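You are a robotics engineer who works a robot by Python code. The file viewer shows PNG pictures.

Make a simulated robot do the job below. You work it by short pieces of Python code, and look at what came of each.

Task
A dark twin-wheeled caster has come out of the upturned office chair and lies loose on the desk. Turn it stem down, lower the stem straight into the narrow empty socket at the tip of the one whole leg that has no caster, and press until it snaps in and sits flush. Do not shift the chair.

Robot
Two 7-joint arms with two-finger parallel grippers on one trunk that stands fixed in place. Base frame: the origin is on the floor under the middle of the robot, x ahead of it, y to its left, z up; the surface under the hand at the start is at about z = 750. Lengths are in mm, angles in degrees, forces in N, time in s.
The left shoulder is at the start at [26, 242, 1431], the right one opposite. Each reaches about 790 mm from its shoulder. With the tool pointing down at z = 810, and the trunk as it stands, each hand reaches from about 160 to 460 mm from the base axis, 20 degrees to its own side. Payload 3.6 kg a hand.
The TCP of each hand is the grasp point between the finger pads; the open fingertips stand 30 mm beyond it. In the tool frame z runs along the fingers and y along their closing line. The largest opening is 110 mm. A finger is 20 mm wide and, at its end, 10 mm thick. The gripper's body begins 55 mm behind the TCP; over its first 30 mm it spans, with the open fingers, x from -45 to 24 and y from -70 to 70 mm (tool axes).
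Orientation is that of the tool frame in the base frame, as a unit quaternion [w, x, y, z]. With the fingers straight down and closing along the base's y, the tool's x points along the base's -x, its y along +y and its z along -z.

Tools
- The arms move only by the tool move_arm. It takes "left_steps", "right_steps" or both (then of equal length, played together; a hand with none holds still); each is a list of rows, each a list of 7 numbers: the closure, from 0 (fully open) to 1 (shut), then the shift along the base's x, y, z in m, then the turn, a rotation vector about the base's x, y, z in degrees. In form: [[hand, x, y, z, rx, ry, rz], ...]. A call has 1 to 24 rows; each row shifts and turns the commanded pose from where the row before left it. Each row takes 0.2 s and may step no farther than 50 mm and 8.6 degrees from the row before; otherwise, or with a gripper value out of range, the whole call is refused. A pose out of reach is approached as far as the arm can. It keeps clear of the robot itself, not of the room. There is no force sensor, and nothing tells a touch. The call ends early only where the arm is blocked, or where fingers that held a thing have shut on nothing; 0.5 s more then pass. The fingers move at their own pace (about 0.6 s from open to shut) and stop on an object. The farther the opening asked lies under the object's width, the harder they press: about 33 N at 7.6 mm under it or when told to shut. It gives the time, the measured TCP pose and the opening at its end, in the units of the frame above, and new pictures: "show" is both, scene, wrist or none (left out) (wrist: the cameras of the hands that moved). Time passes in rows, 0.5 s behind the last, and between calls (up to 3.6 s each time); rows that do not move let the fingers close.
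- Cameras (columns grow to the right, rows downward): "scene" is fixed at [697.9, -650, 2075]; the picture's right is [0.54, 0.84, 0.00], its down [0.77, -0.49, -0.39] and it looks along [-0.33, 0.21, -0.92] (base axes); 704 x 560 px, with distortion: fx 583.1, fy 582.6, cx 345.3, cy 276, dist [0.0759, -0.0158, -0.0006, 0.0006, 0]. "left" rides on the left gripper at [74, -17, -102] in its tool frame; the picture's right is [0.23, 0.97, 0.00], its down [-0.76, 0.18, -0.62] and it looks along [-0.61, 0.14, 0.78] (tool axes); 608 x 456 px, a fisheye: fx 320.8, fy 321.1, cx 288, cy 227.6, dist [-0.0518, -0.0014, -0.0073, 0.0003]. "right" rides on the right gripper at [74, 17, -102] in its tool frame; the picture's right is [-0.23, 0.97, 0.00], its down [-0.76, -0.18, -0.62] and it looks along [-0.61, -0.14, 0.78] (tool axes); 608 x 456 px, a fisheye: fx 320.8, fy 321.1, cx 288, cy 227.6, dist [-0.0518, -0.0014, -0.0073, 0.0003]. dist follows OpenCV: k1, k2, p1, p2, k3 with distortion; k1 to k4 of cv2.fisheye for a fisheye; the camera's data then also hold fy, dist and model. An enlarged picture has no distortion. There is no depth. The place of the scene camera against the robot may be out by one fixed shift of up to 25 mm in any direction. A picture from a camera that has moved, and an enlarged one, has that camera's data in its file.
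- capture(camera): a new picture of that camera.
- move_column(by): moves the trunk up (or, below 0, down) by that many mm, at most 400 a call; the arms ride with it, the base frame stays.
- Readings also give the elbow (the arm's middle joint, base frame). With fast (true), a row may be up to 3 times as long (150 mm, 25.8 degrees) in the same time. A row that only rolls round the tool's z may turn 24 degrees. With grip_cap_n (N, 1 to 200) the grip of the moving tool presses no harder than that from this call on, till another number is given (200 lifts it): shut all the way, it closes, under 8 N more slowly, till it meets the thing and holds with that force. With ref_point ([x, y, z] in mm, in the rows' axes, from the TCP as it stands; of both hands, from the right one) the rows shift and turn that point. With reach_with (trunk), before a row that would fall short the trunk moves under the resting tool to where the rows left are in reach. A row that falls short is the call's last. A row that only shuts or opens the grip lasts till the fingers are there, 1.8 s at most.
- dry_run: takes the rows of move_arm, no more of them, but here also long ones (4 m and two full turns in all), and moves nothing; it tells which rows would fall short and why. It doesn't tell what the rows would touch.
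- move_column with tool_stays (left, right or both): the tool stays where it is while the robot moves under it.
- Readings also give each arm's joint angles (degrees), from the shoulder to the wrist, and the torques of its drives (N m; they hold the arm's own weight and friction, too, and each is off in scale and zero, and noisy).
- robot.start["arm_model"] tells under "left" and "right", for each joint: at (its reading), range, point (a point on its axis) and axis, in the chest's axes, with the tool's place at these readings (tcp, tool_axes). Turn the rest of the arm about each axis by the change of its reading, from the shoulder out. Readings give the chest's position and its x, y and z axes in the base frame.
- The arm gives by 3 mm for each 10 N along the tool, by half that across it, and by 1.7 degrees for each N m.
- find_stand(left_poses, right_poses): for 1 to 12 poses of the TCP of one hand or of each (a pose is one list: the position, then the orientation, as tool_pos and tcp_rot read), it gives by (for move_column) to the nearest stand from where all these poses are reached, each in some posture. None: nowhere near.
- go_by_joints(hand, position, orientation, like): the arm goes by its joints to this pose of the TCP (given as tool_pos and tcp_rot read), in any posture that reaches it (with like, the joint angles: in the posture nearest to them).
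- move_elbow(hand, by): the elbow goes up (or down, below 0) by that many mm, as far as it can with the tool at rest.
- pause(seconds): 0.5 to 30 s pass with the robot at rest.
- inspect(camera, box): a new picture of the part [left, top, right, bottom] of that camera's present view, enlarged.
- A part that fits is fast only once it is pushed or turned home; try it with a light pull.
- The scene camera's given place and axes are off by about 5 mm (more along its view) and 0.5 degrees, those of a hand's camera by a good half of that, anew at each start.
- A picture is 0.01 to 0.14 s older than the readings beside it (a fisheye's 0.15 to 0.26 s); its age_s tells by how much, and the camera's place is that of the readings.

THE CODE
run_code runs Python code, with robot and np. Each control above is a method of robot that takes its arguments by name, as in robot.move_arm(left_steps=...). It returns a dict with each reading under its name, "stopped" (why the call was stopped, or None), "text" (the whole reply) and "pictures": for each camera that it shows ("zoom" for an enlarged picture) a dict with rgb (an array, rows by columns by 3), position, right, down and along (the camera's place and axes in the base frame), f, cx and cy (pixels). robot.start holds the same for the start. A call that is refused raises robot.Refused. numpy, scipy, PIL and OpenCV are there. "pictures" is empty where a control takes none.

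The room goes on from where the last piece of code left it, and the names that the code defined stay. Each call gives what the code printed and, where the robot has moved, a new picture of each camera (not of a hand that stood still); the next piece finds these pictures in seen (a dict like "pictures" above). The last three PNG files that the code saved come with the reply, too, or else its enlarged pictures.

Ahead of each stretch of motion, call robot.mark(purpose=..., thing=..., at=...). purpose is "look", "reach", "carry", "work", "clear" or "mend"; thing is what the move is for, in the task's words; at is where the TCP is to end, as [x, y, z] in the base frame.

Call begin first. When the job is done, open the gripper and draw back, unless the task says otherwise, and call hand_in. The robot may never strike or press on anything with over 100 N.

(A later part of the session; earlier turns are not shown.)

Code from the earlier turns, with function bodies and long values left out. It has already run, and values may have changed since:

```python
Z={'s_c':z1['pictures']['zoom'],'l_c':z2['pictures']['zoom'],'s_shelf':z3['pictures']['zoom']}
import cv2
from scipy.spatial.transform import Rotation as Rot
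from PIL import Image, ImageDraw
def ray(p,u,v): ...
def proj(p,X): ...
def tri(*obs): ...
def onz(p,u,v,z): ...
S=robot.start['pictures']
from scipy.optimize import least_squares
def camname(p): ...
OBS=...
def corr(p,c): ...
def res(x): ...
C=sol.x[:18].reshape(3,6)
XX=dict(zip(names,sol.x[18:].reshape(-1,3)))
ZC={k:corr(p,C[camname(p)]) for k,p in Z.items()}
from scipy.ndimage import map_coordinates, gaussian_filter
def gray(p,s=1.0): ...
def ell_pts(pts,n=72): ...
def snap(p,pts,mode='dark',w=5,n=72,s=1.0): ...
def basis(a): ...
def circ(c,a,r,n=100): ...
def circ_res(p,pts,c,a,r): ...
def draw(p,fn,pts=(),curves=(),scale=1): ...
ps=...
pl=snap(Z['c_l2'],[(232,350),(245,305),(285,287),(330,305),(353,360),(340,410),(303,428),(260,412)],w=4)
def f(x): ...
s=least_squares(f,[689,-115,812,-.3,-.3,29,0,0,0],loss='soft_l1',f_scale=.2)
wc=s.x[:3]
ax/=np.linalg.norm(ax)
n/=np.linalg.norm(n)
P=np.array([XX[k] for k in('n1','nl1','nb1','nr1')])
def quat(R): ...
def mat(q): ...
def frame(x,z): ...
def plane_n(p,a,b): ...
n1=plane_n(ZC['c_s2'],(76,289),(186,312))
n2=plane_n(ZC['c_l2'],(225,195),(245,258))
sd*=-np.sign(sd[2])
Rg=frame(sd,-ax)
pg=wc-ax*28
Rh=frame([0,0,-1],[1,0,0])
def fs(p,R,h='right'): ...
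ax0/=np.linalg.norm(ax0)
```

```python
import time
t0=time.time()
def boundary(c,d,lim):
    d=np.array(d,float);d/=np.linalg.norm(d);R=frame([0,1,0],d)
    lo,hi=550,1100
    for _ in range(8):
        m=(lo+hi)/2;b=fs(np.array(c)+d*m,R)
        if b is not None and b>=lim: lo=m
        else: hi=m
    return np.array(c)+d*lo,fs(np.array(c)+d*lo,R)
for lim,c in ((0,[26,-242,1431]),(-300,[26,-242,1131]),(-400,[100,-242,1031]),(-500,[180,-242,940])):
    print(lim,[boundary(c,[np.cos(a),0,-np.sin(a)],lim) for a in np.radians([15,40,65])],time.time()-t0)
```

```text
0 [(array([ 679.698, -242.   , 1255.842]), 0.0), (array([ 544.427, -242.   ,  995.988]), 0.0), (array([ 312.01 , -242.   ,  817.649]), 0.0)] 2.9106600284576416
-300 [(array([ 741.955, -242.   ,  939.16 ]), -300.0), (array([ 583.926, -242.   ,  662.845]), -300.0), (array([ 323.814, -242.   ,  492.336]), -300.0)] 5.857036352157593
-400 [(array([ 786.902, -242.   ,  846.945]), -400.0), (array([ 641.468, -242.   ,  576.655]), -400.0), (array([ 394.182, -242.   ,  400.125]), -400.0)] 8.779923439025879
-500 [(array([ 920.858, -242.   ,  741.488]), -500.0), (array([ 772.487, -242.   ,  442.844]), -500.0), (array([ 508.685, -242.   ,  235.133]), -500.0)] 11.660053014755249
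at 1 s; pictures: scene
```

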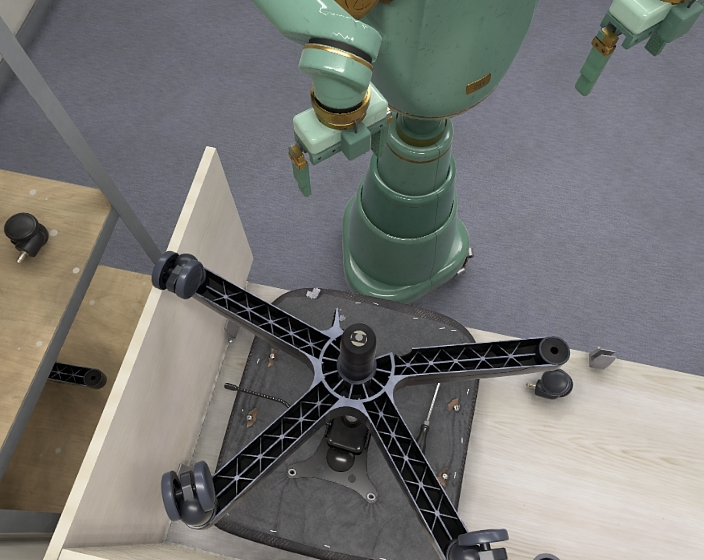

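```python
AM=robot.start['arm_model']
def rod(a,t):
    K=np.array([[0,-a[2],a[1]],[a[2],0,-a[0]],[-a[1],a[0],0]]);return np.eye(3)+np.sin(t)*K+(1-np.cos(t))*K@K
AMn={h:{k:np.array(v,float) for k,v in AM[h].items()} for h in AM}
for h in AMn: AMn[h]['axis']/=np.linalg.norm(AMn[h]['axis'],axis=1)[:,None]
def fk(h,q,ch):
    m=AMn[h];R=ch[1].copy();t=ch[0].copy();pts=[];axs=[]
    for i in range(7):
        p=m['point'][i];pts.append(R@p+t);axs.append(R@m['axis'][i])
        Ri=rod(m['axis'][i],np.radians(q[i]-m['at'][i]))
        t=t+R@(p-Ri@p);R=R@Ri
    return R@m['tcp']+t,R@m['tool_axes'].T,np.array(pts),np.array(axs)
def chest(r): return np.array(r['chest position'],float),np.array(r['chest axes'],float).T
ch0=chest(robot.start);q0=np.array(robot.start['right_joint angles']);ql0=np.array(robot.start['left_joint angles'])
print(fk('right',q0,ch0)[:3])
def ik(h,p,R,ch,q,it=80):
    q=np.array(q,float);rg=AMn[h]['range']
    for _ in range(it):
        pp,RR,pts,axs=fk(h,q,ch)
        e=np.r_[(p-pp)/300,Rot.from_matrix(R@RR.T).as_rotvec()]
        if np.linalg.norm(e)<1e-3: return q,True
        J=np.r_[np.cross(axs,pp-pts).T/300,axs.T]
        dq=J.T@np.linalg.solve(J@J.T+1e-3*np.eye(6),e)
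        dq*=min(1,.3/np.abs(dq).max())
        q=np.clip(q+np.degrees(dq),rg[:,0]+2,rg[:,1]-2)
    return q,False
def allik(h,p,R,ch,n=60,sep=25):
    rg=AMn[h]['range'];out=[];rs=np.random.RandomState(0)
    for _ in range(n):
        q,ok=ik(h,np.array(p,float),R,ch,rs.uniform(rg[:,0],rg[:,1]))
        if ok and all(np.abs(q-o).max()>sep for o in out): out.append(q)
    out.sort(key=lambda q:fk(h,q,ch)[2][3][2])
    for q in out: print('  ',q.round(0),'elbow',fk(h,q,ch)[2][3].round(0))
    return out
Rg=frame(sd,-ax0)
chl=(np.array([200,0,940.]),Rot.from_euler('y',30,degrees=True).as_matrix())
print('stage');A=allik('right',[480,-100,1380],Rg,ch0)
print('grasp');A=allik('right',pg,Rg,chl)
print('ins high');A=allik('right',[653,-265,1280],Rh,ch0)
print('ins low');A=allik('right',[653,-265,1280],Rh,chl)
```

```text
(array([ 297.745, -418.671, 1416.305]), array([[-1.   ,  0.001, -0.001],
       [ 0.001,  1.   , -0.001],
       [ 0.001, -0.   , -1.   ]]), array([[  26.603, -173.8  , 1431.647],
       [  26.603, -241.8  , 1431.634],
       [  14.741, -305.566, 1499.178],
       [  15.935, -457.303, 1658.846],
       [ 112.494, -458.011, 1655.507],
       [ 297.937, -418.637, 1606.337],
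       [ 297.884, -418.676, 1551.328]]))
stage
   [  67.   15.  -29.   98.  137. -162.   91.] elbow [ 315. -310. 1330.]
   [  82.   31.  -54.   98.  125. -118.   64.] elbow [ 306. -381. 1403.]
   [  88.   34.  -64.   98. -125.  109.  170.] elbow [ 301. -394. 1430.]
   [-57. 145.  68.  98. 137. -70.  36.] elbow [ 262. -399. 1566.]
grasp
   [  81.    8.  -19.   97.  118. -162.   75.] elbow [ 476. -274.  757.]
   [ 82.  10. -21.  97. 162. 156. 118.] elbow [ 477. -285.  761.]
   [  94.   28.  -46.   97.  111. -118.   56.] elbow [ 484. -367.  824.]
   [ 102.   33.  -58.   97. -135.  106.  165.] elbow [ 484. -389.  859.]
   [113.  37. -75.  97. 114. -91.  47.] elbow [ 483. -406.  907.]
   [-58. 142.  94.  97. 117. -82.  43.] elbow [ 481. -410.  940.]
   [-39. 145.  67.  97. 126. -62.  33.] elbow [ 473. -400. 1016.]
ins high
   [ 28.   4.   0.  91.  12. -33.   8.] elbow [ 196. -263. 1169.]
   [ 30.  -8.  13.  91.  24. -36. -18.] elbow [ 201. -202. 1174.]
   [  30.   17.  -14.   91.  162.   34. -159.] elbow [ 197. -326. 1183.]
   [ 30.  17. -14.  91.  -1. -34.  39.] elbow [ 197. -327. 1183.]
   [  39.   33.  -37.   91.  148.   40. -125.] elbow [ 210. -398. 1231.]
   [  54.   43.  -64.   91.  141.   49. -102.] elbow [ 231. -437. 1296.]
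   [ 57.  44. -68.  91. -14. -50. 107.] elbow [ 234. -440. 1305.]
   [ 73.  46. -92.  91. 139.  56. -85.] elbow [ 252. -447. 1358.]
   [  80.   46. -102.   91.  -10.  -59.  131.] elbow [ 259. -445. 1380.]
   [ 105.   33. -142.   91.    1.  -70.  163.] elbow [ 295. -399. 1474.]
ins low
   [ 127.   -2.    6.  101.   50. -138.   46.] elbow [ 523. -236.  998.]
   [130.  25. -19. 101. 162. 127. 157.] elbow [ 495. -362. 1009.]
   [132. -20.  24. 101. 110. 130. 107.] elbow [ 502. -147. 1019.]
   [ 133.  -21.   25.  101.   21. -129.   18.] elbow [ 500. -141. 1021.]
   [ 136.   35.  -32.  101.   77. -117.   72.] elbow [ 466. -405. 1027.]
   [ -43.  144.  145.  101.   78. -115.   72.] elbow [ 459. -413. 1031.]
   [ 149.   45.  -54.  101. -162.  102. -168.] elbow [ 416. -447. 1060.]
   [  0. 129.  82. 101.  85. -76.  79.] elbow [ 329. -465. 1120.]
   [  32.  144.   35.  101. -112.   43. -122.] elbow [ 230. -413. 1192.]
   [ 34. 145.  33. 101.  90. -41.  80.] elbow [ 225. -407. 1196.]
at 1 s; pictures: none, as the robot has not moved
```

```python
from scipy.spatial.transform import Slerp
def pose(r,h): return np.array(r[h+'_tool_pos'],float),mat(r[h+'_tcp_rot'])
def rows_from(Ps,Rs,g):
    rows=[]
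    for i in range(1,len(Ps)):
        gi=g[i-1] if np.ndim(g) else g
        rows.append([float(gi)]+[float(v) for v in (Ps[i]-Ps[i-1])/1000]+[float(v) for v in np.degrees(Rot.from_matrix(Rs[i]@Rs[i-1].T).as_rotvec())])
    return rows
def ease(n):
    w=np.minimum(1,np.minimum(np.arange(n)+1,n-np.arange(n))/2.5);return np.r_[0,np.cumsum(w)/w.sum()].clip(0,1)
def line(p0,R0,p1,R1,g,mm=40,deg=8):
    p1=np.array(p1,float);rv=Rot.from_matrix(R1@R0.T).as_rotvec();n=1
    while True:
        s=ease(n);m=np.diff(s).max()
        if m*np.linalg.norm(p1-p0)<=mm and m*np.degrees(np.linalg.norm(rv))<=deg:break
        n+=1
    return rows_from([p0+(p1-p0)*t for t in s],[Rot.from_rotvec(rv*t).as_matrix()@R0 for t in s],g)
pl0,Rl0=pose(robot.start,'left');pr0,Rr0=pose(robot.start,'right')
def aim(yaw,down):
    y,d=np.radians([yaw,down]);return frame([0,0,-1],[np.cos(y)*np.cos(d),np.sin(y)*np.cos(d),-np.sin(d)])
Rlp=aim(-68,42);plp=np.array([510,110,1430.])
rowsL=line(pl0,Rl0,plp,Rlp,0);print(len(rowsL),robot.dry_run(left_steps=rowsL)['text'])
def handcam(h,p,R):
    p0,R0=pose(robot.start,h);c=dict(S[h]);D=R@R0.T
    c['position']=p+R@np.array([74,17 if h=='right' else -17,-102.])
    for k in('right','down','along'):c[k]=D@S[h][k]
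    return c
print(proj(handcam('left',plp,Rlp),[[653,-265,1235],[653,-265,1385]]))
pst=np.array([500,-120,1400.])
print('caster in right cam at staging low',proj(handcam('right',pst-[0,0,500],Rg),[pg]))
qst,ok=ik('right',pst,Rg,ch0,[90,34,-64,95,125,-105,58]);print(qst,ok)
for t in np.linspace(0,1,9):
    p,R,pts,_=fk('right',q0+(qst-q0)*t,ch0);print(p.round(),R[:,2].round(2),'elbow',pts[3].round(),'wrist',pts[5].round())
```

```text
12 left hand would fall short: row 7, 8, 9, 10, 11, 12 (row 7: joint 7 at its end (1 is at the shoulder); short by 5.0 mm and 3.0 degrees; another posture of the arm reaches the last pose; with reach_with the robot looks for a place from which the rows are in reach)
[[266.708 125.187]
 [250.086 208.783]]
caster in right cam at staging low [[186.631 239.382]]
[  91.576   34.466  -64.924   91.76   128.65  -109.474   54.652] True
[ 298. -419. 1416.] [-0. -0. -1.] elbow [  16. -457. 1659.] wrist [ 298. -419. 1606.]
[ 302. -448. 1402.] [ 0.1   0.14 -0.98] elbow [  -5. -504. 1600.] wrist [ 283. -475. 1589.]
[ 318. -458. 1376.] [ 0.17  0.27 -0.95] elbow [  -2. -536. 1535.] wrist [ 285. -510. 1556.]
[ 348. -444. 1349.] [ 0.21  0.39 -0.9 ] elbow [  25. -552. 1473.] wrist [ 309. -518. 1520.]
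[ 388. -407. 1332.] [ 0.21  0.48 -0.85] elbow [  73. -552. 1424.] wrist [ 348. -498. 1494.]
[ 431. -351. 1328.] [ 0.18  0.53 -0.83] elbow [ 133. -534. 1395.] wrist [ 395. -451. 1486.]
[ 467. -280. 1341.] [ 0.16  0.53 -0.83] elbow [ 198. -501. 1391.] wrist [ 437. -380. 1500.]
[ 491. -201. 1367.] [ 0.15  0.48 -0.86] elbow [ 256. -454. 1409.] wrist [ 462. -292. 1531.]
[ 500. -120. 1400.] [ 0.2   0.38 -0.9 ] elbow [ 299. -397. 1447.] wrist [ 462. -192. 1572.]
at 1 s; pictures: scene
```

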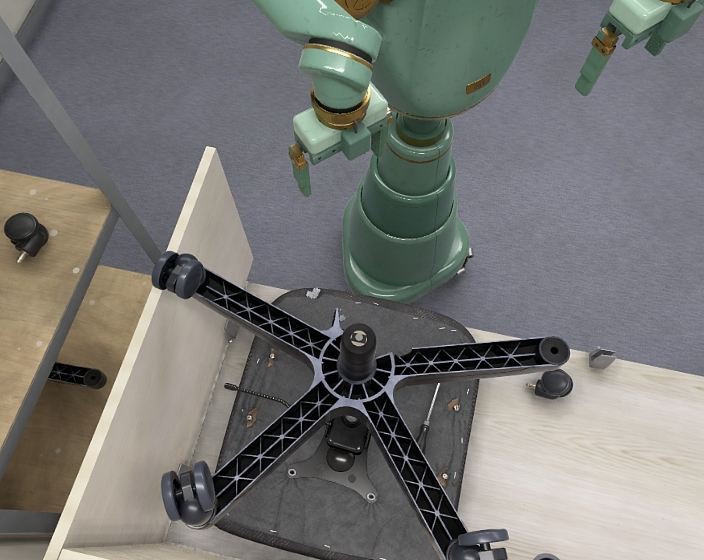

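```python
for P in ([440,130,1440],[400,150,1440]):
  for tilt in (35,50):
    for yaw in (0,-20,20):
        R=Rot.from_euler('z',yaw,degrees=True).as_matrix()@Rot.from_euler('x',-tilt,degrees=True).as_matrix()@Rl0
        rows=line(pl0,Rl0,P,R,0);c=handcam('left',np.array(P,float),R)
        print(P,tilt,yaw,proj(c,[[653,-265,1235],[653,-265,1385]]).round().tolist(),c['position'].round(),robot.dry_run(left_steps=rows)['text'][:110])
```

```text
[440, 130, 1440] 35 0 [[152.0, 160.0], [82.0, 188.0]] [ 366.  175. 1533.] every row is in reach
[440, 130, 1440] 35 -20 [[181.0, 237.0], [117.0, 275.0]] [ 386.  197. 1533.] left hand would fall short: row 6, 7 (row 6: joint 7 at its end (1 is at the shoulder); short by 18.0 mm and 4
[440, 130, 1440] 35 20 [[142.0, 77.0], [66.0, 96.0]] [ 355.  147. 1533.] every row is in reach
[440, 130, 1440] 50 0 [[212.0, 159.0], [138.0, 174.0]] [ 366.  197. 1518.] every row is in reach
[440, 130, 1440] 50 -20 [[230.0, 238.0], [159.0, 262.0]] [ 394.  219. 1518.] left hand would fall short: row 8, 9 (row 8: joint 7 at its end (1 is at the shoulder); short by 17.0 mm and 5
[440, 130, 1440] 50 20 [[211.0, 78.0], [132.0, 84.0]] [ 347.  168. 1518.] every row is in reach
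[400, 150, 1440] 35 0 [[146.0, 174.0], [80.0, 203.0]] [ 326.  195. 1533.] every row is in reach
[400, 150, 1440] 35 -20 [[180.0, 252.0], [120.0, 290.0]] [ 346.  217. 1533.] left hand would fall short: row 7 (row 7: joint 7 at its end (1 is at the shoulder); short by 13.0 mm and 3.0 
[400, 150, 1440] 35 20 [[132.0, 90.0], [61.0, 109.0]] [ 315.  167. 1533.] every row is in reach
[400, 150, 1440] 50 0 [[205.0, 172.0], [135.0, 188.0]] [ 326.  217. 1518.] every row is in reach
[400, 150, 1440] 50 -20 [[226.0, 253.0], [159.0, 277.0]] [ 354.  239. 1518.] left hand would fall short: row 9 (row 9: joint 7 at its end (1 is at the shoulder); short by 10.0 mm and 3.0 
[400, 150, 1440] 50 20 [[201.0, 89.0], [127.0, 96.0]] [ 307.  188. 1518.] every row is in reach
at 1 s; pictures: scene
```

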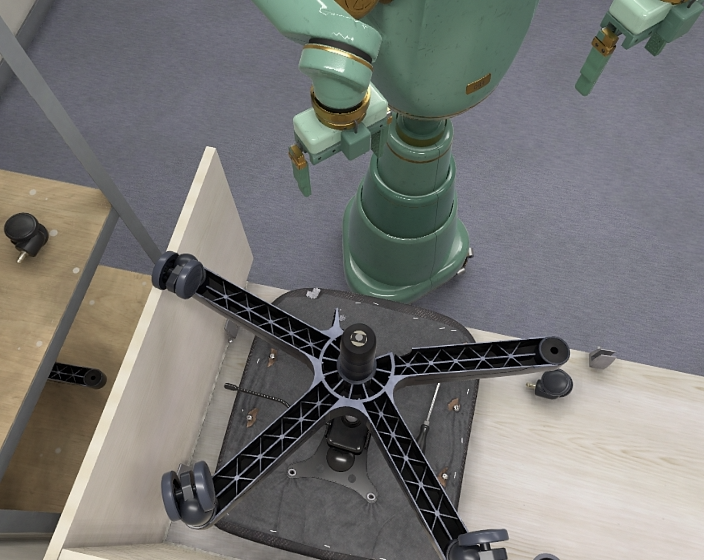

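```python
plp=np.array([480,135,1430.]);Rlp=Rot.from_euler('z',8,degrees=True).as_matrix()@Rot.from_euler('x',-55,degrees=True).as_matrix()@Rl0
rowsL=line(pl0,Rl0,plp,Rlp,0);t=robot.dry_run(left_steps=rowsL)['text'];print(t)
if t.startswith('every'):
    robot.mark(purpose='clear',thing='left hand, out of the way to the caster',at=plp.tolist())
    r=robot.move_arm(left_steps=rowsL);print(r['text']);rL=r
```

```text
every row is in reach
clock: 3.6
left_tool_pos: [479.2, 135.2, 1429.5]
left_tcp_rot: [0.033, -0.063, 0.885, -0.46]
left_opening: 110.0
left_joint angles: [90.4, 49.8, -69.4, 95.2, -77.8, 76.7, -149.2]
left_joint torques: [14.64, -1.31, 7.73, -1.46, 0.47, -0.49, -0.08]
left_elbow: [248.6, 461.7, 1438.1]
right_tool_pos: [297.5, -417.9, 1415.6]
right_tcp_rot: [0.0, 0.001, 1.0, 0.001]
right_opening: 109.9
right_joint angles: [10.9, 137.1, -8.4, 116.0, 161.3, -90.0, 38.6]
right_joint torques: [4.54, 8.31, 5.37, -3.87, 0.08, 0.04, -0.1]
right_elbow: [13.4, -455.7, 1657.4]
left joints allow a turn about the tool's z of: [20.0, -330.0]
trunk travel left (down, up): [-544.0, 219.0]
chest position: [7.1, -0.2, 1431.7]
chest axes: [[0.9999, 0.0, -0.0163], [0.0, 1.0, 0.0001], [0.0163, -0.0001, 0.9999]]
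at 4 s; pictures: scene, left
```

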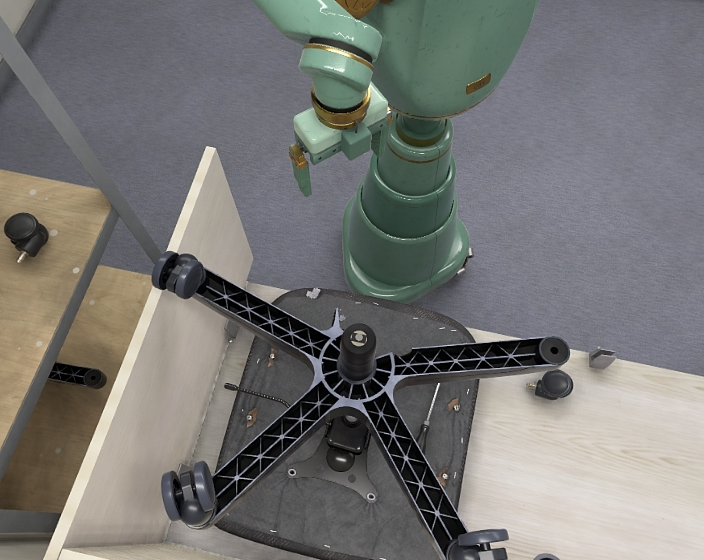

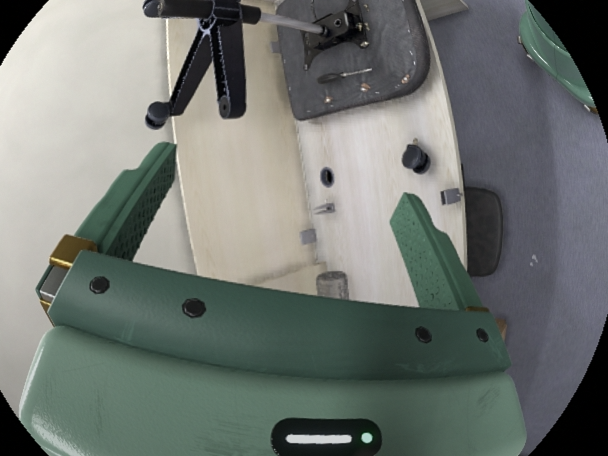

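```python
Z['sock_l']=robot.inspect(camera='left',box=[200,78,254,132])['pictures']['zoom']
Z['c_l3']=robot.inspect(camera='left',box=[392,130,442,180])['pictures']['zoom']
Z['c_s3']=robot.inspect(camera='scene',box=[520,360,580,408])['pictures']['zoom']
```

```text
at 5 s; pictures: 216_zoom.png, 217_zoom.png, 218_zoom.png
```

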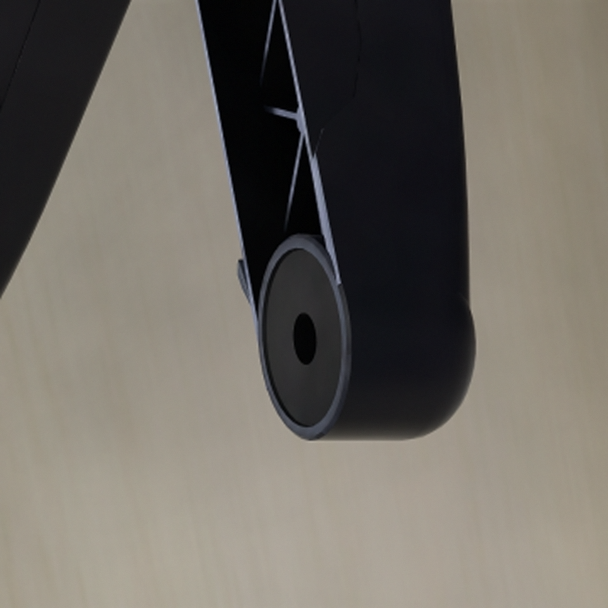

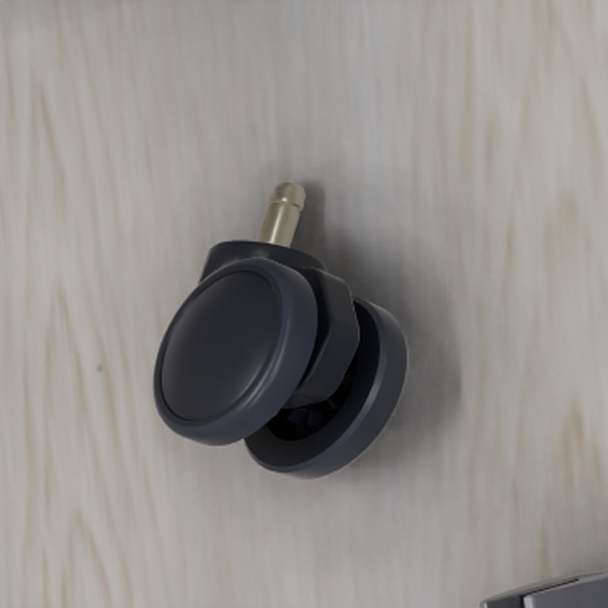

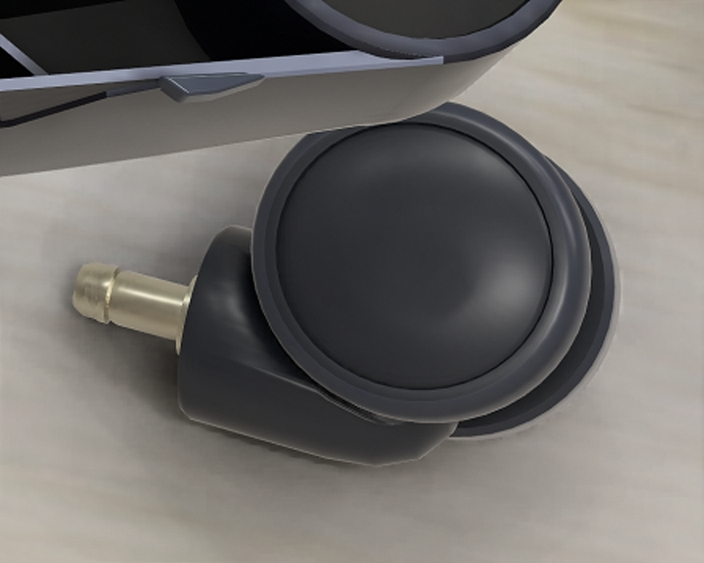

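```python
def Rc(p): return np.array([p['right'],p['down'],p['along']],float)
CC={n:np.r_[Rc(S[n])@C[i][:3],Rc(S[n])@C[i][3:]] for i,n in enumerate(['scene','left','right'])}
def cc(p,n,c=None):
    c=CC[n] if c is None else c
    return corr(p,np.r_[Rc(p).T@c[:3],Rc(p).T@c[3:]])
a,b=cc(Z['c_s3'],'scene'),cc(Z['c_l3'],'left')
print('spot',tri((ZC['leg_s'],571,525),(b,100,368)))
print('socket',tri((cc(Z['sock_s'],'scene'),345.5,262.5),(cc(Z['sock_l'],'left'),304.5,338.5)))
ps=snap(a,[(276,252),(292,187),(342,137),(440,124),(500,152),(547,222),(552,262),(532,327),(482,373),(420,389),(360,375),(302,327)])
pl=snap(b,[(161,385),(172,335),(205,290),(245,270),(275,285),(283,320),(265,370),(230,408),(190,421),(168,408)],w=4)
def f(x):
    n=np.array([x[3],x[4],1]);n/=np.linalg.norm(n)
    b_=dict(b);b_['position']=b['position']+x[6:9]
    return np.r_[circ_res(a,ps,x[:3],n,x[5]),circ_res(b_,pl,x[:3],n,x[5]),x[6:9]*.1]
s=least_squares(f,[689,-115,812,-.3,-.3,25,0,0,0],loss='soft_l1',f_scale=.2)
wc=s.x[:3];ax=np.array([s.x[3],s.x[4],1]);ax/=np.linalg.norm(ax);print(s.x,ax,np.median(abs(s.fun)))
tip=tri((a,79,290),(b,291,187));print('tip',tip,'groove',tri((a,112,296),(b,287,206)))
n1=plane_n(a,(76,290),(186,313));n2=plane_n(b,(291,187),(275,242))
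sd=np.cross(n1,n2);sd/=np.linalg.norm(sd);sd*=-np.sign(sd[2]);print('stem dir',sd,sd@ax)
Rcs=frame(sd,-ax);print('tip in caster frame',Rcs.T@(tip[0]-wc))
draw(b,'b.png',pl,[circ(wc,ax,s.x[5]),circ(wc-ax*6,ax,30),circ(wc-ax*48,ax,30)])
draw(a,'a.png',ps,[circ(wc,ax,s.x[5]),circ(wc-ax*6,ax,30),circ(wc-ax*48,ax,30)])
```

```text
spot (array([ 753. , -173.5,  747.8]), [1.4, 1.4])
socket (array([ 655.1, -268.8, 1242.3]), [1.4, 1.4])
[ 688.585 -116.792  815.742   -0.155   -0.482   24.657   -1.978   -8.275   -0.806] [-0.139 -0.43   0.892] 0.08403531819266519
tip (array([ 659.8, -149.4,  753.4]), [1.5, 1.5]) groove (array([ 664.3, -145.5,  755.8]), [1.7, 1.7])
stem dir [-0.717 -0.545 -0.435] -0.054558850780300774
tip in caster frame [ 63.568 -17.989  37.601]
at 5 s; pictures: b.png, a.png
```

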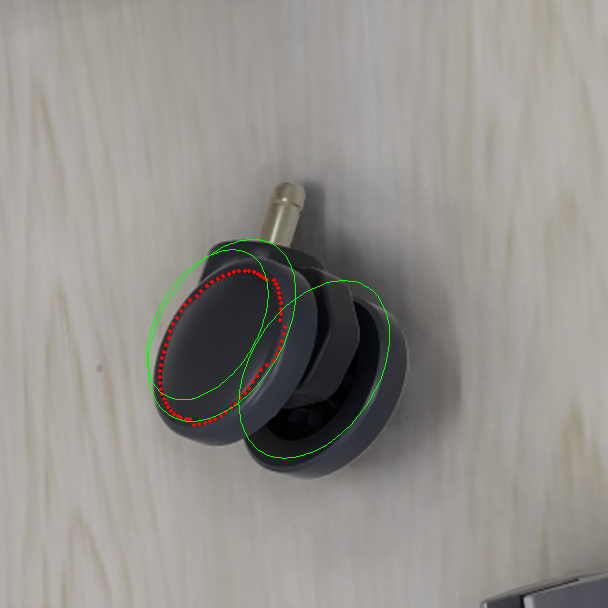

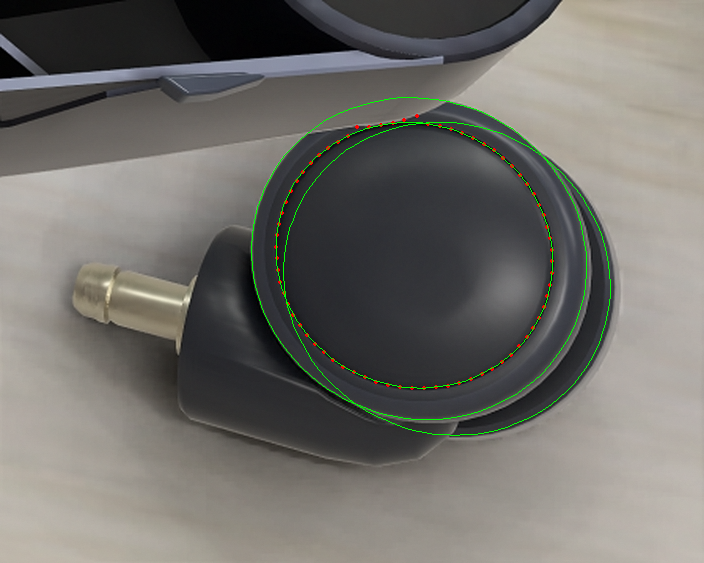

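```python
ax0=np.array([-.15,-.41,.9]);ax0/=np.linalg.norm(ax0)
Rg=frame(sd,-ax0);Rg=Rot.from_rotvec(Rg[:,1]*np.radians(8)).as_matrix()@Rg
pst=np.array([515,-125,1400.])
qst,ok=ik('right',pst,Rg,ch0,[95,34,-70,90,125,-105,52]);print(qst,ok,Rg)
for t in np.linspace(0,1,9):
    p,R,pts,_=fk('right',q0+(qst-q0)*t,ch0);print(p.round(),R[:,2].round(2),'elbow',pts[3].round(),'wrist',pts[5].round())
robot.mark(purpose='reach',thing='loose caster',at=pst.tolist())
r=robot.go_by_joints(hand='right',position=pst.tolist(),orientation=quat(Rg),like=qst.tolist());print(r['text'])
```

```text
[  98.254   29.624  -73.71    77.524  140.895 -115.698   48.331] True [[-0.741 -0.67   0.047]
 [-0.622  0.712  0.326]
 [-0.252  0.213 -0.944]]
[ 298. -419. 1416.] [-0. -0. -1.] elbow [  16. -457. 1659.] wrist [ 298. -419. 1606.]
[ 303. -454. 1404.] [ 0.11  0.17 -0.98] elbow [  -6. -506. 1597.] wrist [ 282. -486. 1590.]
[ 320. -467. 1377.] [ 0.18  0.33 -0.93] elbow [  -2. -539. 1528.] wrist [ 287. -530. 1553.]
[ 353. -454. 1347.] [ 0.2   0.47 -0.86] elbow [  30. -553. 1464.] wrist [ 316. -543. 1511.]
[ 397. -415. 1327.] [ 0.17  0.56 -0.81] elbow [  84. -549. 1417.] wrist [ 365. -523. 1481.]
[ 442. -355. 1323.] [ 0.1   0.61 -0.79] elbow [ 150. -527. 1394.] wrist [ 423. -470. 1473.]
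[ 481. -281. 1337.] [ 0.04  0.58 -0.81] elbow [ 217. -488. 1399.] wrist [ 474. -392. 1492.]
[ 505. -201. 1365.] [ 0.01  0.49 -0.87] elbow [ 273. -435. 1428.] wrist [ 504. -294. 1531.]
[ 515. -125. 1400.] [ 0.05  0.33 -0.94] elbow [ 308. -372. 1476.] wrist [ 506. -187. 1579.]
clock: 9.1
left_tool_pos: [479.6, 135.6, 1429.0]
left_tcp_rot: [0.032, -0.064, 0.885, -0.46]
left_opening: 110.0
left_joint angles: [90.9, 49.9, -70.2, 95.2, -77.4, 76.4, -149.3]
left_joint torques: [14.8, -0.59, 7.8, -0.99, 0.54, -0.46, -0.07]
left_elbow: [247.5, 461.6, 1441.2]
right_tool_pos: [514.8, -125.6, 1400.3]
right_tcp_rot: [0.08, -0.351, 0.921, 0.148]
right_opening: 109.9
right_joint angles: [98.6, 29.6, -74.2, 77.1, 141.3, -115.4, 47.8]
right_joint torques: [17.14, -0.02, 7.54, -0.13, 0.28, 0.32, -0.13]
right_elbow: [306.5, -370.4, 1478.0]
trunk travel left (down, up): [-544.0, 219.0]
chest position: [7.4, 0.1, 1431.8]
chest axes: [[0.9999, 0.0001, -0.0165], [-0.0001, 1.0, -0.0001], [0.0165, 0.0001, 0.9999]]
at 9 s; pictures: scene, right
```

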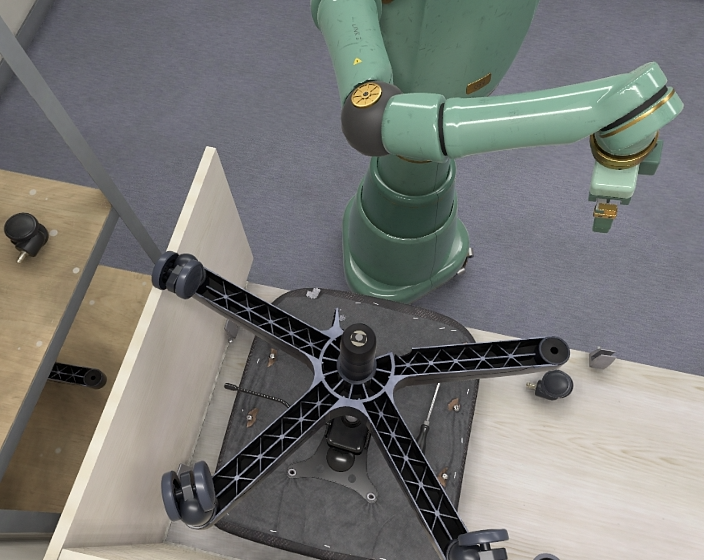

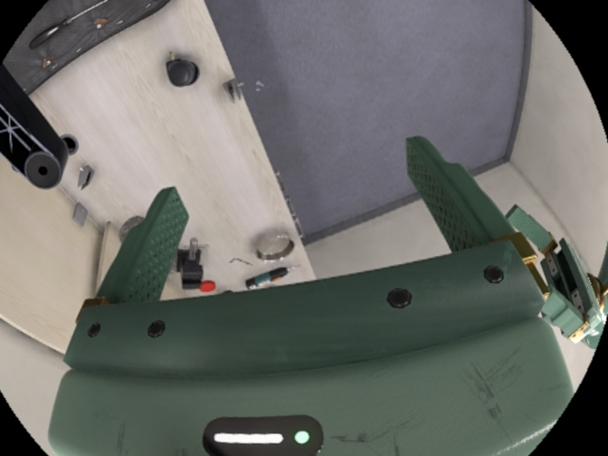

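```python
rst=r
Z['sock_r']=robot.inspect(camera='right',box=[14,140,74,200])['pictures']['zoom']
Z['c_r1']=robot.inspect(camera='right',box=[152,42,206,96])['pictures']['zoom']
Z['w_r1']=robot.inspect(camera='right',box=[0,10,130,150])['pictures']['zoom']
print('stub',onz(ZC['hub_s'],222,40,1203),onz(ZC['hub_s'],200,110,1170),onz(ZC['hub_s'],575,228,1203))
print('socket',tri((cc(Z['sock_s'],'scene'),345.5,262.5),(cc(Z['sock_l'],'left'),304.5,338.5),(cc(seen['right'],'right'),43,170.5)))
```

```text
stub [ 411.5 -499.4 1203. ] [ 419.1 -513.9 1170. ] [ 531.9 -435.3 1203. ]
socket (array([ 654. , -270.7, 1240.9]), [1.7, 3.5, 4.3])
at 11 s; pictures: 221_zoom.png, 222_zoom.png, 223_zoom.png
```

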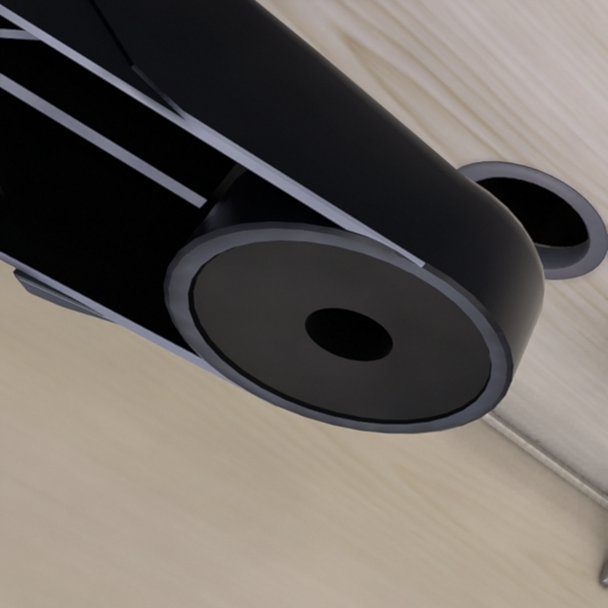

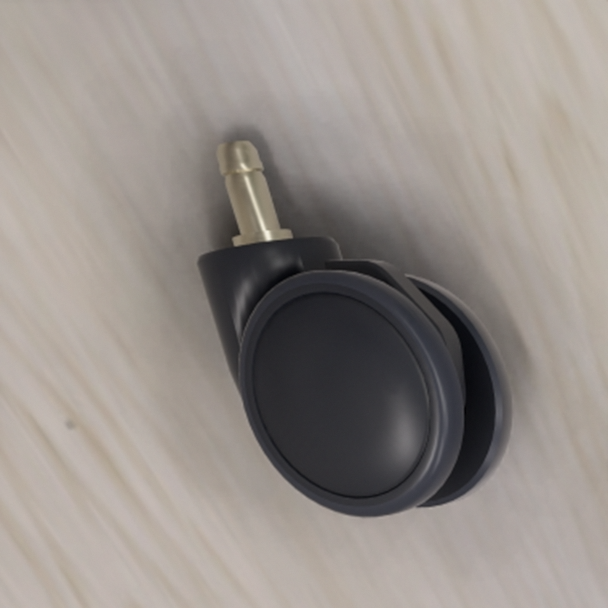

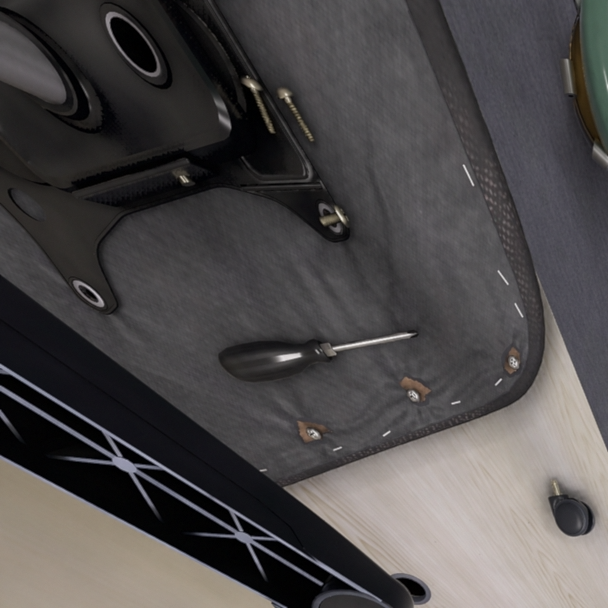

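```python
robot.mark(purpose='reach',thing='loose caster',at=[515,-125,1140])
r=robot.move_column(by=-260);print(r['text'])
```

```text
clock: 14.8
left_tool_pos: [480.0, 135.5, 1169.8]
left_tcp_rot: [0.03, -0.063, 0.885, -0.461]
left_opening: 110.0
left_joint angles: [86.8, 52.4, -52.3, 108.1, -87.4, 82.0, -139.9]
left_joint torques: [13.05, 0.56, 7.13, -1.32, 0.46, -0.69, -0.11]
left_elbow: [284.4, 474.3, 1139.7]
right_tool_pos: [514.6, -125.1, 1140.4]
right_tcp_rot: [0.08, -0.351, 0.921, 0.148]
right_opening: 109.9
right_joint angles: [111.1, 36.8, -78.9, 92.6, 143.4, -108.9, 52.9]
right_joint torques: [15.05, -1.19, 7.63, -1.2, 0.13, 0.35, -0.14]
right_elbow: [337.8, -405.5, 1229.7]
trunk travel left (down, up): [-284.0, 479.0]
chest position: [57.1, 0.8, 1171.5]
chest axes: [[0.9869, 0.0, -0.1614], [0.0, 1.0, -0.0001], [0.1614, 0.0001, 0.9869]]
at 15 s; pictures: scene, right, left
```

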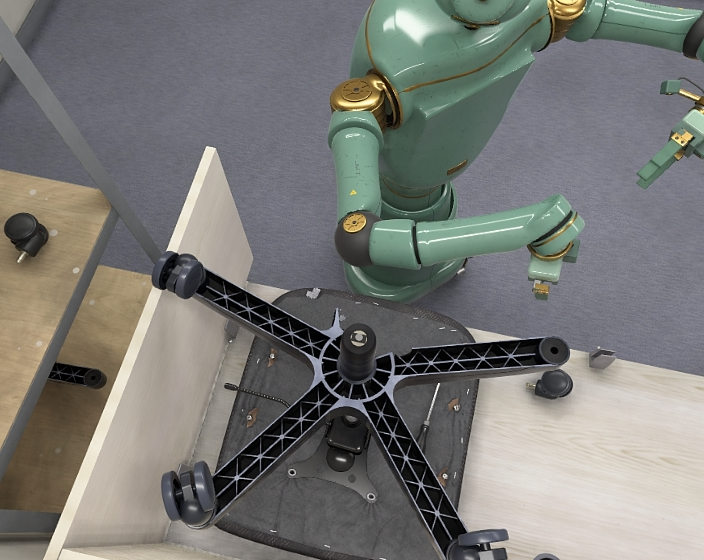

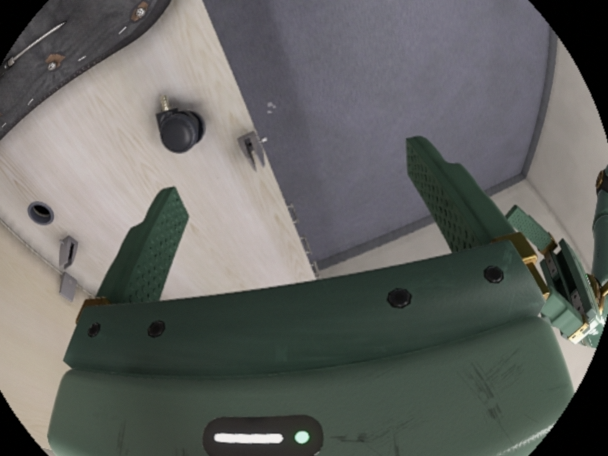

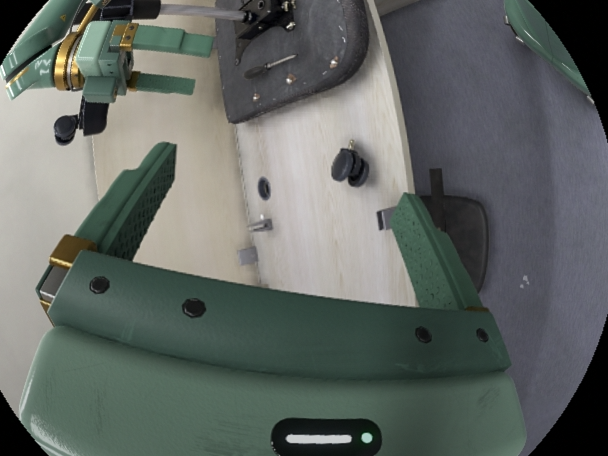

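```python
rmid=r
Z['c_r2']=robot.inspect(camera='right',box=[140,88,216,164])['pictures']['zoom']
Z['c_l4']=robot.inspect(camera='left',box=[315,130,385,200])['pictures']['zoom']
Z['c_s4']=robot.inspect(camera='scene',box=[520,360,580,408])['pictures']['zoom']
```

```text
at 15 s; pictures: 226_zoom.png, 227_zoom.png, 228_zoom.png
```

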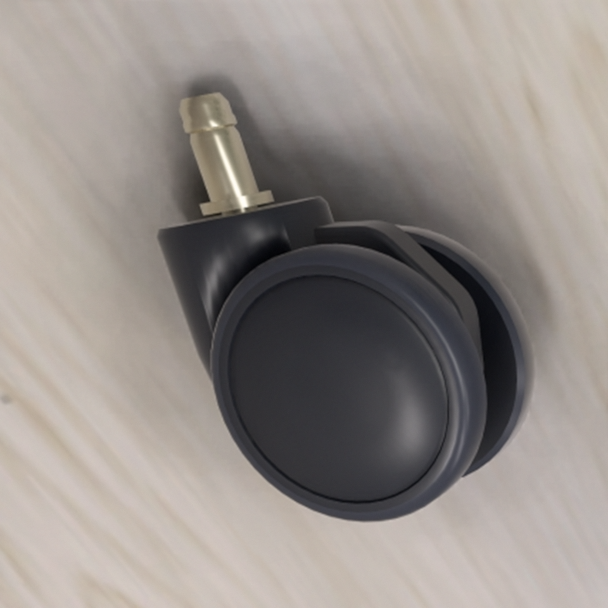

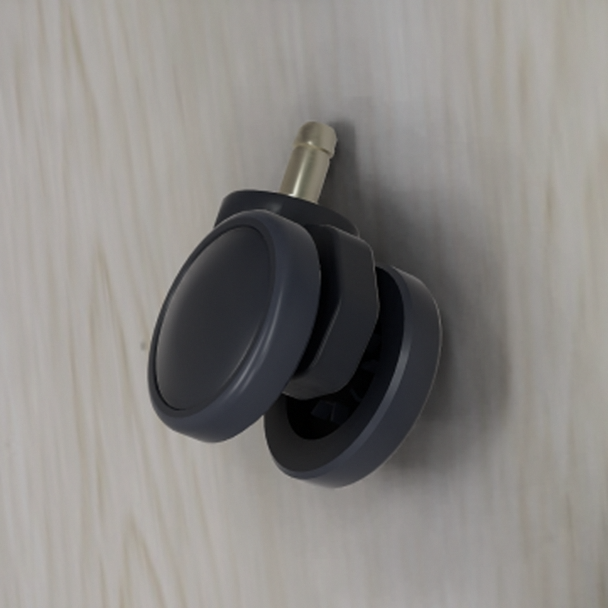

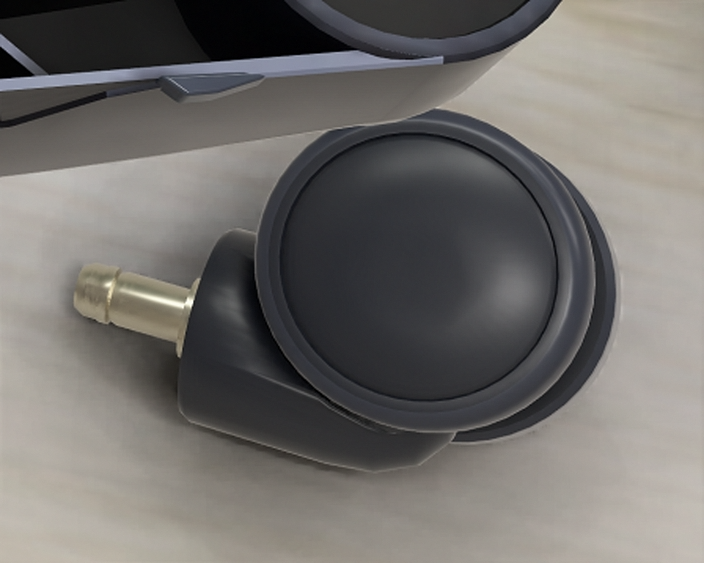

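```python
Z['hand_l']=robot.inspect(camera='left',box=[40,0,230,140])['pictures']['zoom']
Z['w_l4']=robot.inspect(camera='left',box=[225,10,375,140])['pictures']['zoom']
Z['w_r2']=robot.inspect(camera='right',box=[35,0,165,100])['pictures']['zoom']
```

```text
at 15 s; pictures: 229_zoom.png, 230_zoom.png, 231_zoom.png
```

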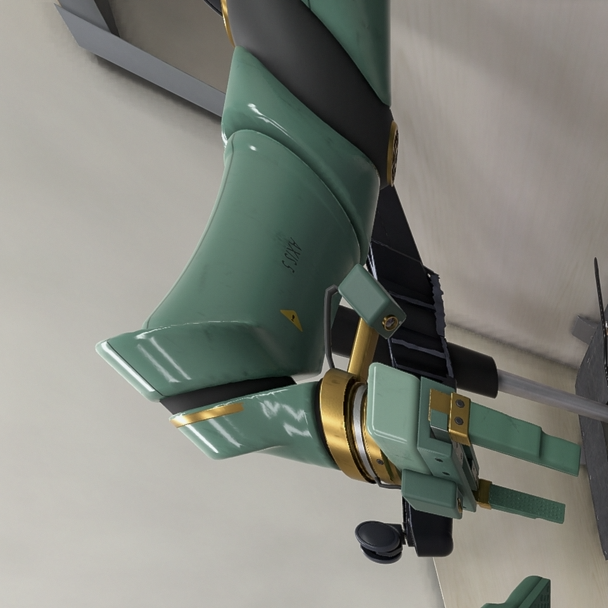

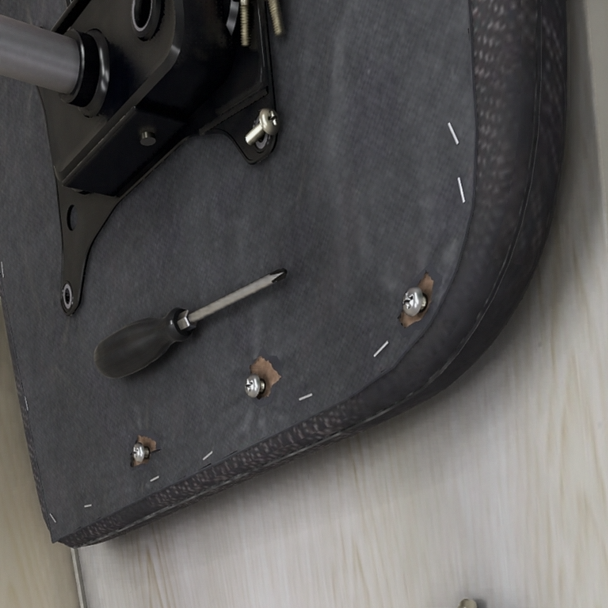

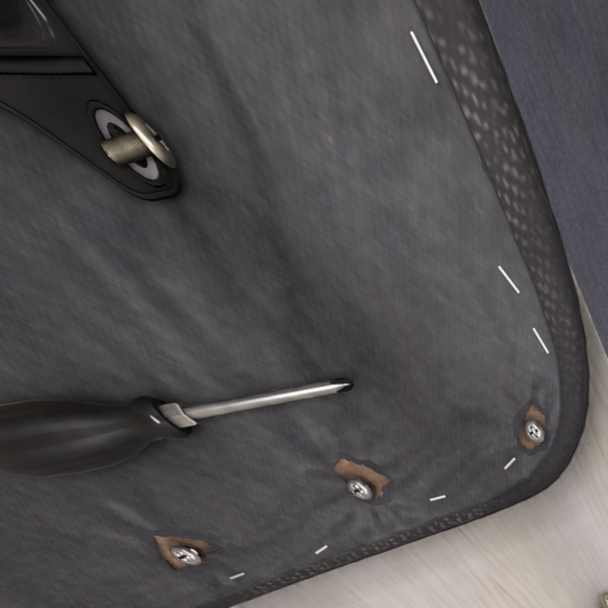

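```python
def blob(p,seed,r=40):
    g=gray(p,1.0);P,N=None,None
    u,v=seed;x0,y0=int(u),int(v)
    inside=g[y0-3:y0+4,x0-3:x0+4].mean();th=inside+r
    from scipy.ndimage import label
    L,_=label(g<th);m=(L==L[y0,x0]).astype(np.uint8)
    c=max(cv2.findContours(m,cv2.RETR_EXTERNAL,cv2.CHAIN_APPROX_NONE)[0],key=len)
    return cv2.fitEllipse(c)
for k,sdd in (('sock_s',(345,262)),('sock_l',(304,338)),('sock_r',(348,334))): print(k,blob(Z[k],sdd,15))
CAM={k:('scene','left','right')[camname(Z[k])] for k in Z}
for k in('sock_l','c_l3','c_l4','hand_l','w_l4'):CAM[k]='left'
OBS['sock']=[(k,)+blob(Z[k],sdd,15)[0] for k,sdd in (('sock_s',(345,262)),('sock_l',(304,338)),('sock_r',(348,334)))]
OBS['spot2']+=[('c_l3',100,368),('c_r1',71,424),('c_r2',6,399),('c_l4',144,346)]
OBS['sc1']+=[('w_r1',514,363),('w_l4',411,301),('w_r2',534,432)]
OBS['sc2']+=[('w_r1',413,396),('w_l4',252,386),('w_r2',359,490)]
OBS['sc3']+=[('w_r1',314,434),('w_l4',138,452),('w_r2',185,556)]
OBS['h2']+=[('w_r1',88,294),('w_l4',68,296)]
OBS['st3']+=[('w_r1',468,175),('w_r2',424,57)]
OBS['st4']=[('leg_s',196,163),('seat_r',510,341),('w_r1',503,277),('w_l4',453,133),('w_r2',509,279.5)]
OBS['st5']=[('leg_s',239,170.5),('seat_r',526,352),('w_r1',518.5,310),('w_l4',461.5,190),('w_r2',541,340)]
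OBS['st6']=[('leg_s',291,398),('c',307,12),('w_r1',456,402.5),('w_l4',306,397),('w_r2',437.5,498)]
OBS['st7']=[('a',108,260),('c',213,124),('w_r1',387,433),('w_l4',208,456),('w_r2',321,550)]
OBS['n4']+=[('w_r1',122,464)];OBS['n5']+=[('w_r1',243,538)]
OBS['ribend']=[('sock_s',125,306),('sock_r',203,203)]
def bundle():
    global CC,XX,PN,grp
    names=list(OBS);keys=sorted({a for n in names for a,_,_ in OBS[n]})
    grp=lambda k:(CAM[k],)+tuple(np.round(Z[k]['position']/3).astype(int))
    G=sorted({grp(k) for k in keys if CAM[k]!='scene'});cams=['scene','left','right']
    X0=np.array([tri(*[(cc(Z[a],CAM[a]),u,v) for a,u,v in OBS[n]])[0] for n in names])
    per={k:(np.array([i for i,n in enumerate(names) for a,u,v in OBS[n] if a==k]),np.array([(u,v) for n in names for a,u,v in OBS[n] if a==k])) for k in keys}
    ng=len(G)
    def res(x):
        C=x[:18].reshape(3,6);N=x[18:18+6*ng].reshape(-1,6);X=x[18+6*ng:].reshape(-1,3);r=[]
        for k in keys:
            c=C[cams.index(CAM[k])]+(N[G.index(grp(k))] if CAM[k]!='scene' else 0)
            r.append((proj(cc(Z[k],None,c),X[per[k][0]])-per[k][1]).ravel()/.7)
        r+= [C[0]/[14,14,14,.4,.4,.4],C[1]/[2,2,2,.25,.25,.25],C[2]/[2,2,2,.25,.25,.25],(N/[.35,.35,.35,.08,.08,.08]).ravel()]
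        return np.concatenate(r)
    sol=least_squares(res,np.r_[np.concatenate([CC[c] for c in cams]),np.zeros(6*ng),X0.ravel()],loss='soft_l1',f_scale=2)
    CC=dict(zip(cams,sol.x[:18].reshape(3,6)));PN=dict(zip(G,sol.x[18:18+6*ng].reshape(-1,6)));XX=dict(zip(names,sol.x[18+6*ng:].reshape(-1,3)))
    print(CC,'\n',np.array(list(PN.values())),np.abs(sol.fun).max(),sol.fun.std())
    sd_=np.sqrt(np.diag(np.linalg.inv(sol.jac.T@sol.jac)));print('sd',sd_[:18], sd_[18+6*ng:].reshape(-1,3)[names.index('sock')])
bundle()
def V(k): return cc(Z[k],None,CC[CAM[k]]+PN.get(grp(k),0))
for n in('sock','spot1','spot2','n5','nl5','nr5'):print(n,XX[n])
n=np.cross(XX['n5']-XX['nr5'],XX['nl5']-XX['nr5']);n/=np.linalg.norm(n);print('base normal',n)
a,b,c=V('c_s4'),V('c_l4'),V('c_r2')
ps=snap(a,[(281,262),(297,197),(347,147),(420,133),(505,162),(552,232),(557,272),(537,337),(487,383),(420,401),(365,387),(307,339)])
pl=snap(b,[(155,375),(163,325),(195,262),(240,226),(265,238),(274,275),(257,335),(220,390),(182,410),(163,400)],w=4)
pr=snap(c,[(229,370),(245,312),(275,285),(315,276),(380,298),(430,352),(449,415),(430,472),(365,502),(300,480),(250,430)],w=4)
def f(x):
    n=np.array([x[3],x[4],1]);n/=np.linalg.norm(n)
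    return np.r_[circ_res(a,ps,x[:3]+x[6:9],n,x[5]),circ_res(b,pl,x[:3]+x[9:12],n,x[5])*.5,circ_res(c,pr,x[:3],n,x[5]),x[6:]*1.0]
s=least_squares(f,[689,-115,810,-.15,-.4,25]+[0]*6,loss='soft_l1',f_scale=.3)
wc=s.x[:3];ax=np.array([s.x[3],s.x[4],1]);ax/=np.linalg.norm(ax);print(s.x,ax,np.median(abs(s.fun)))
tip=tri((a,80,291),(b,319,129),(c,200,95));print('tip',tip)
Nn=np.array([plane_n(a,(77,291),(186,318)),plane_n(b,(319,129),(299,197)),plane_n(c,(200,95),(236,200))])
sd=np.linalg.svd(Nn)[2][2];sd*=-np.sign(sd[2]);print('stem dir',sd,sd@ax,Nn@sd)
Rcs=frame(sd,-ax);print('tip in caster frame',Rcs.T@(tip[0]-wc))
for p,pp,fn in((a,ps,'a.png'),(b,pl,'b.png'),(c,pr,'c.png')):
    draw(p,fn,pp,[circ(wc,ax,s.x[5])]+[circ(wc-ax*d,ax,30) for d in(4,13,45,54)])
```

```text
sock_s ((344.8153991699219, 262.6179504394531), (80.05559539794922, 93.17436981201172), 124.10627746582031)
sock_l ((304.50689697265625, 338.4527893066406), (21.157896041870117, 49.95123291015625), 176.06312561035156)
sock_r ((348.6415100097656, 334.1446533203125), (45.484649658203125, 88.19265747070312), 107.5790023803711)
{'scene': array([-11.474,   0.662,  -8.439,   0.447,  -0.182,  -0.122]), 'left': array([-1.634, -3.95 , -0.526,  0.316, -0.014, -0.175]), 'right': array([-0.146,  0.808,  4.179,  0.32 ,  0.167, -0.066])} 
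 [[-0.143  0.172  0.01  -0.057  0.04  -0.062]
 [-0.089 -0.049 -0.073 -0.003 -0.067 -0.032]
 [ 0.188 -0.214  0.047  0.1    0.022  0.081]
 [ 0.007 -0.181 -0.196  0.069  0.002 -0.01 ]
 [ 0.04   0.256  0.117 -0.045  0.003 -0.002]
 [-0.052 -0.041  0.167  0.008  0.012  0.005]] 2.089609244143562 0.5531323545343343
sd [1.578 2.682 2.41  0.109 0.077 0.104 0.999 1.382 0.899 0.1   0.101 0.098 0.971 1.245 0.993 0.087 0.104 0.1  ] [1.748 0.961 1.153]
sock [ 649.72  -270.629 1242.347]
spot1 [788.886   0.418 751.569]
spot2 [ 744.101 -175.316  751.916]
n5 [ 621.302 -322.385 1224.281]
nl5 [ 306.406 -640.538 1226.114]
nr5 [ 738.194 -545.909 1232.453]
base normal [-0.02   0.026  0.999]
[ 682.098 -114.328  809.293   -0.199   -0.488   24.727    1.479   -0.339   -0.081   -0.014   -1.629    0.699] [-0.176 -0.432  0.885] 0.06811566328567231
tip (array([ 651.3, -150.9,  757.1]), [0.4, 0.4, 0.6])
stem dir [-0.75  -0.523 -0.405] -0.00016109791912189377 [-0.008 -0.006  0.012]
tip in caster frame [ 63.348 -19.331  24.971]
at 15 s; pictures: a.png, b.png, c.png
```

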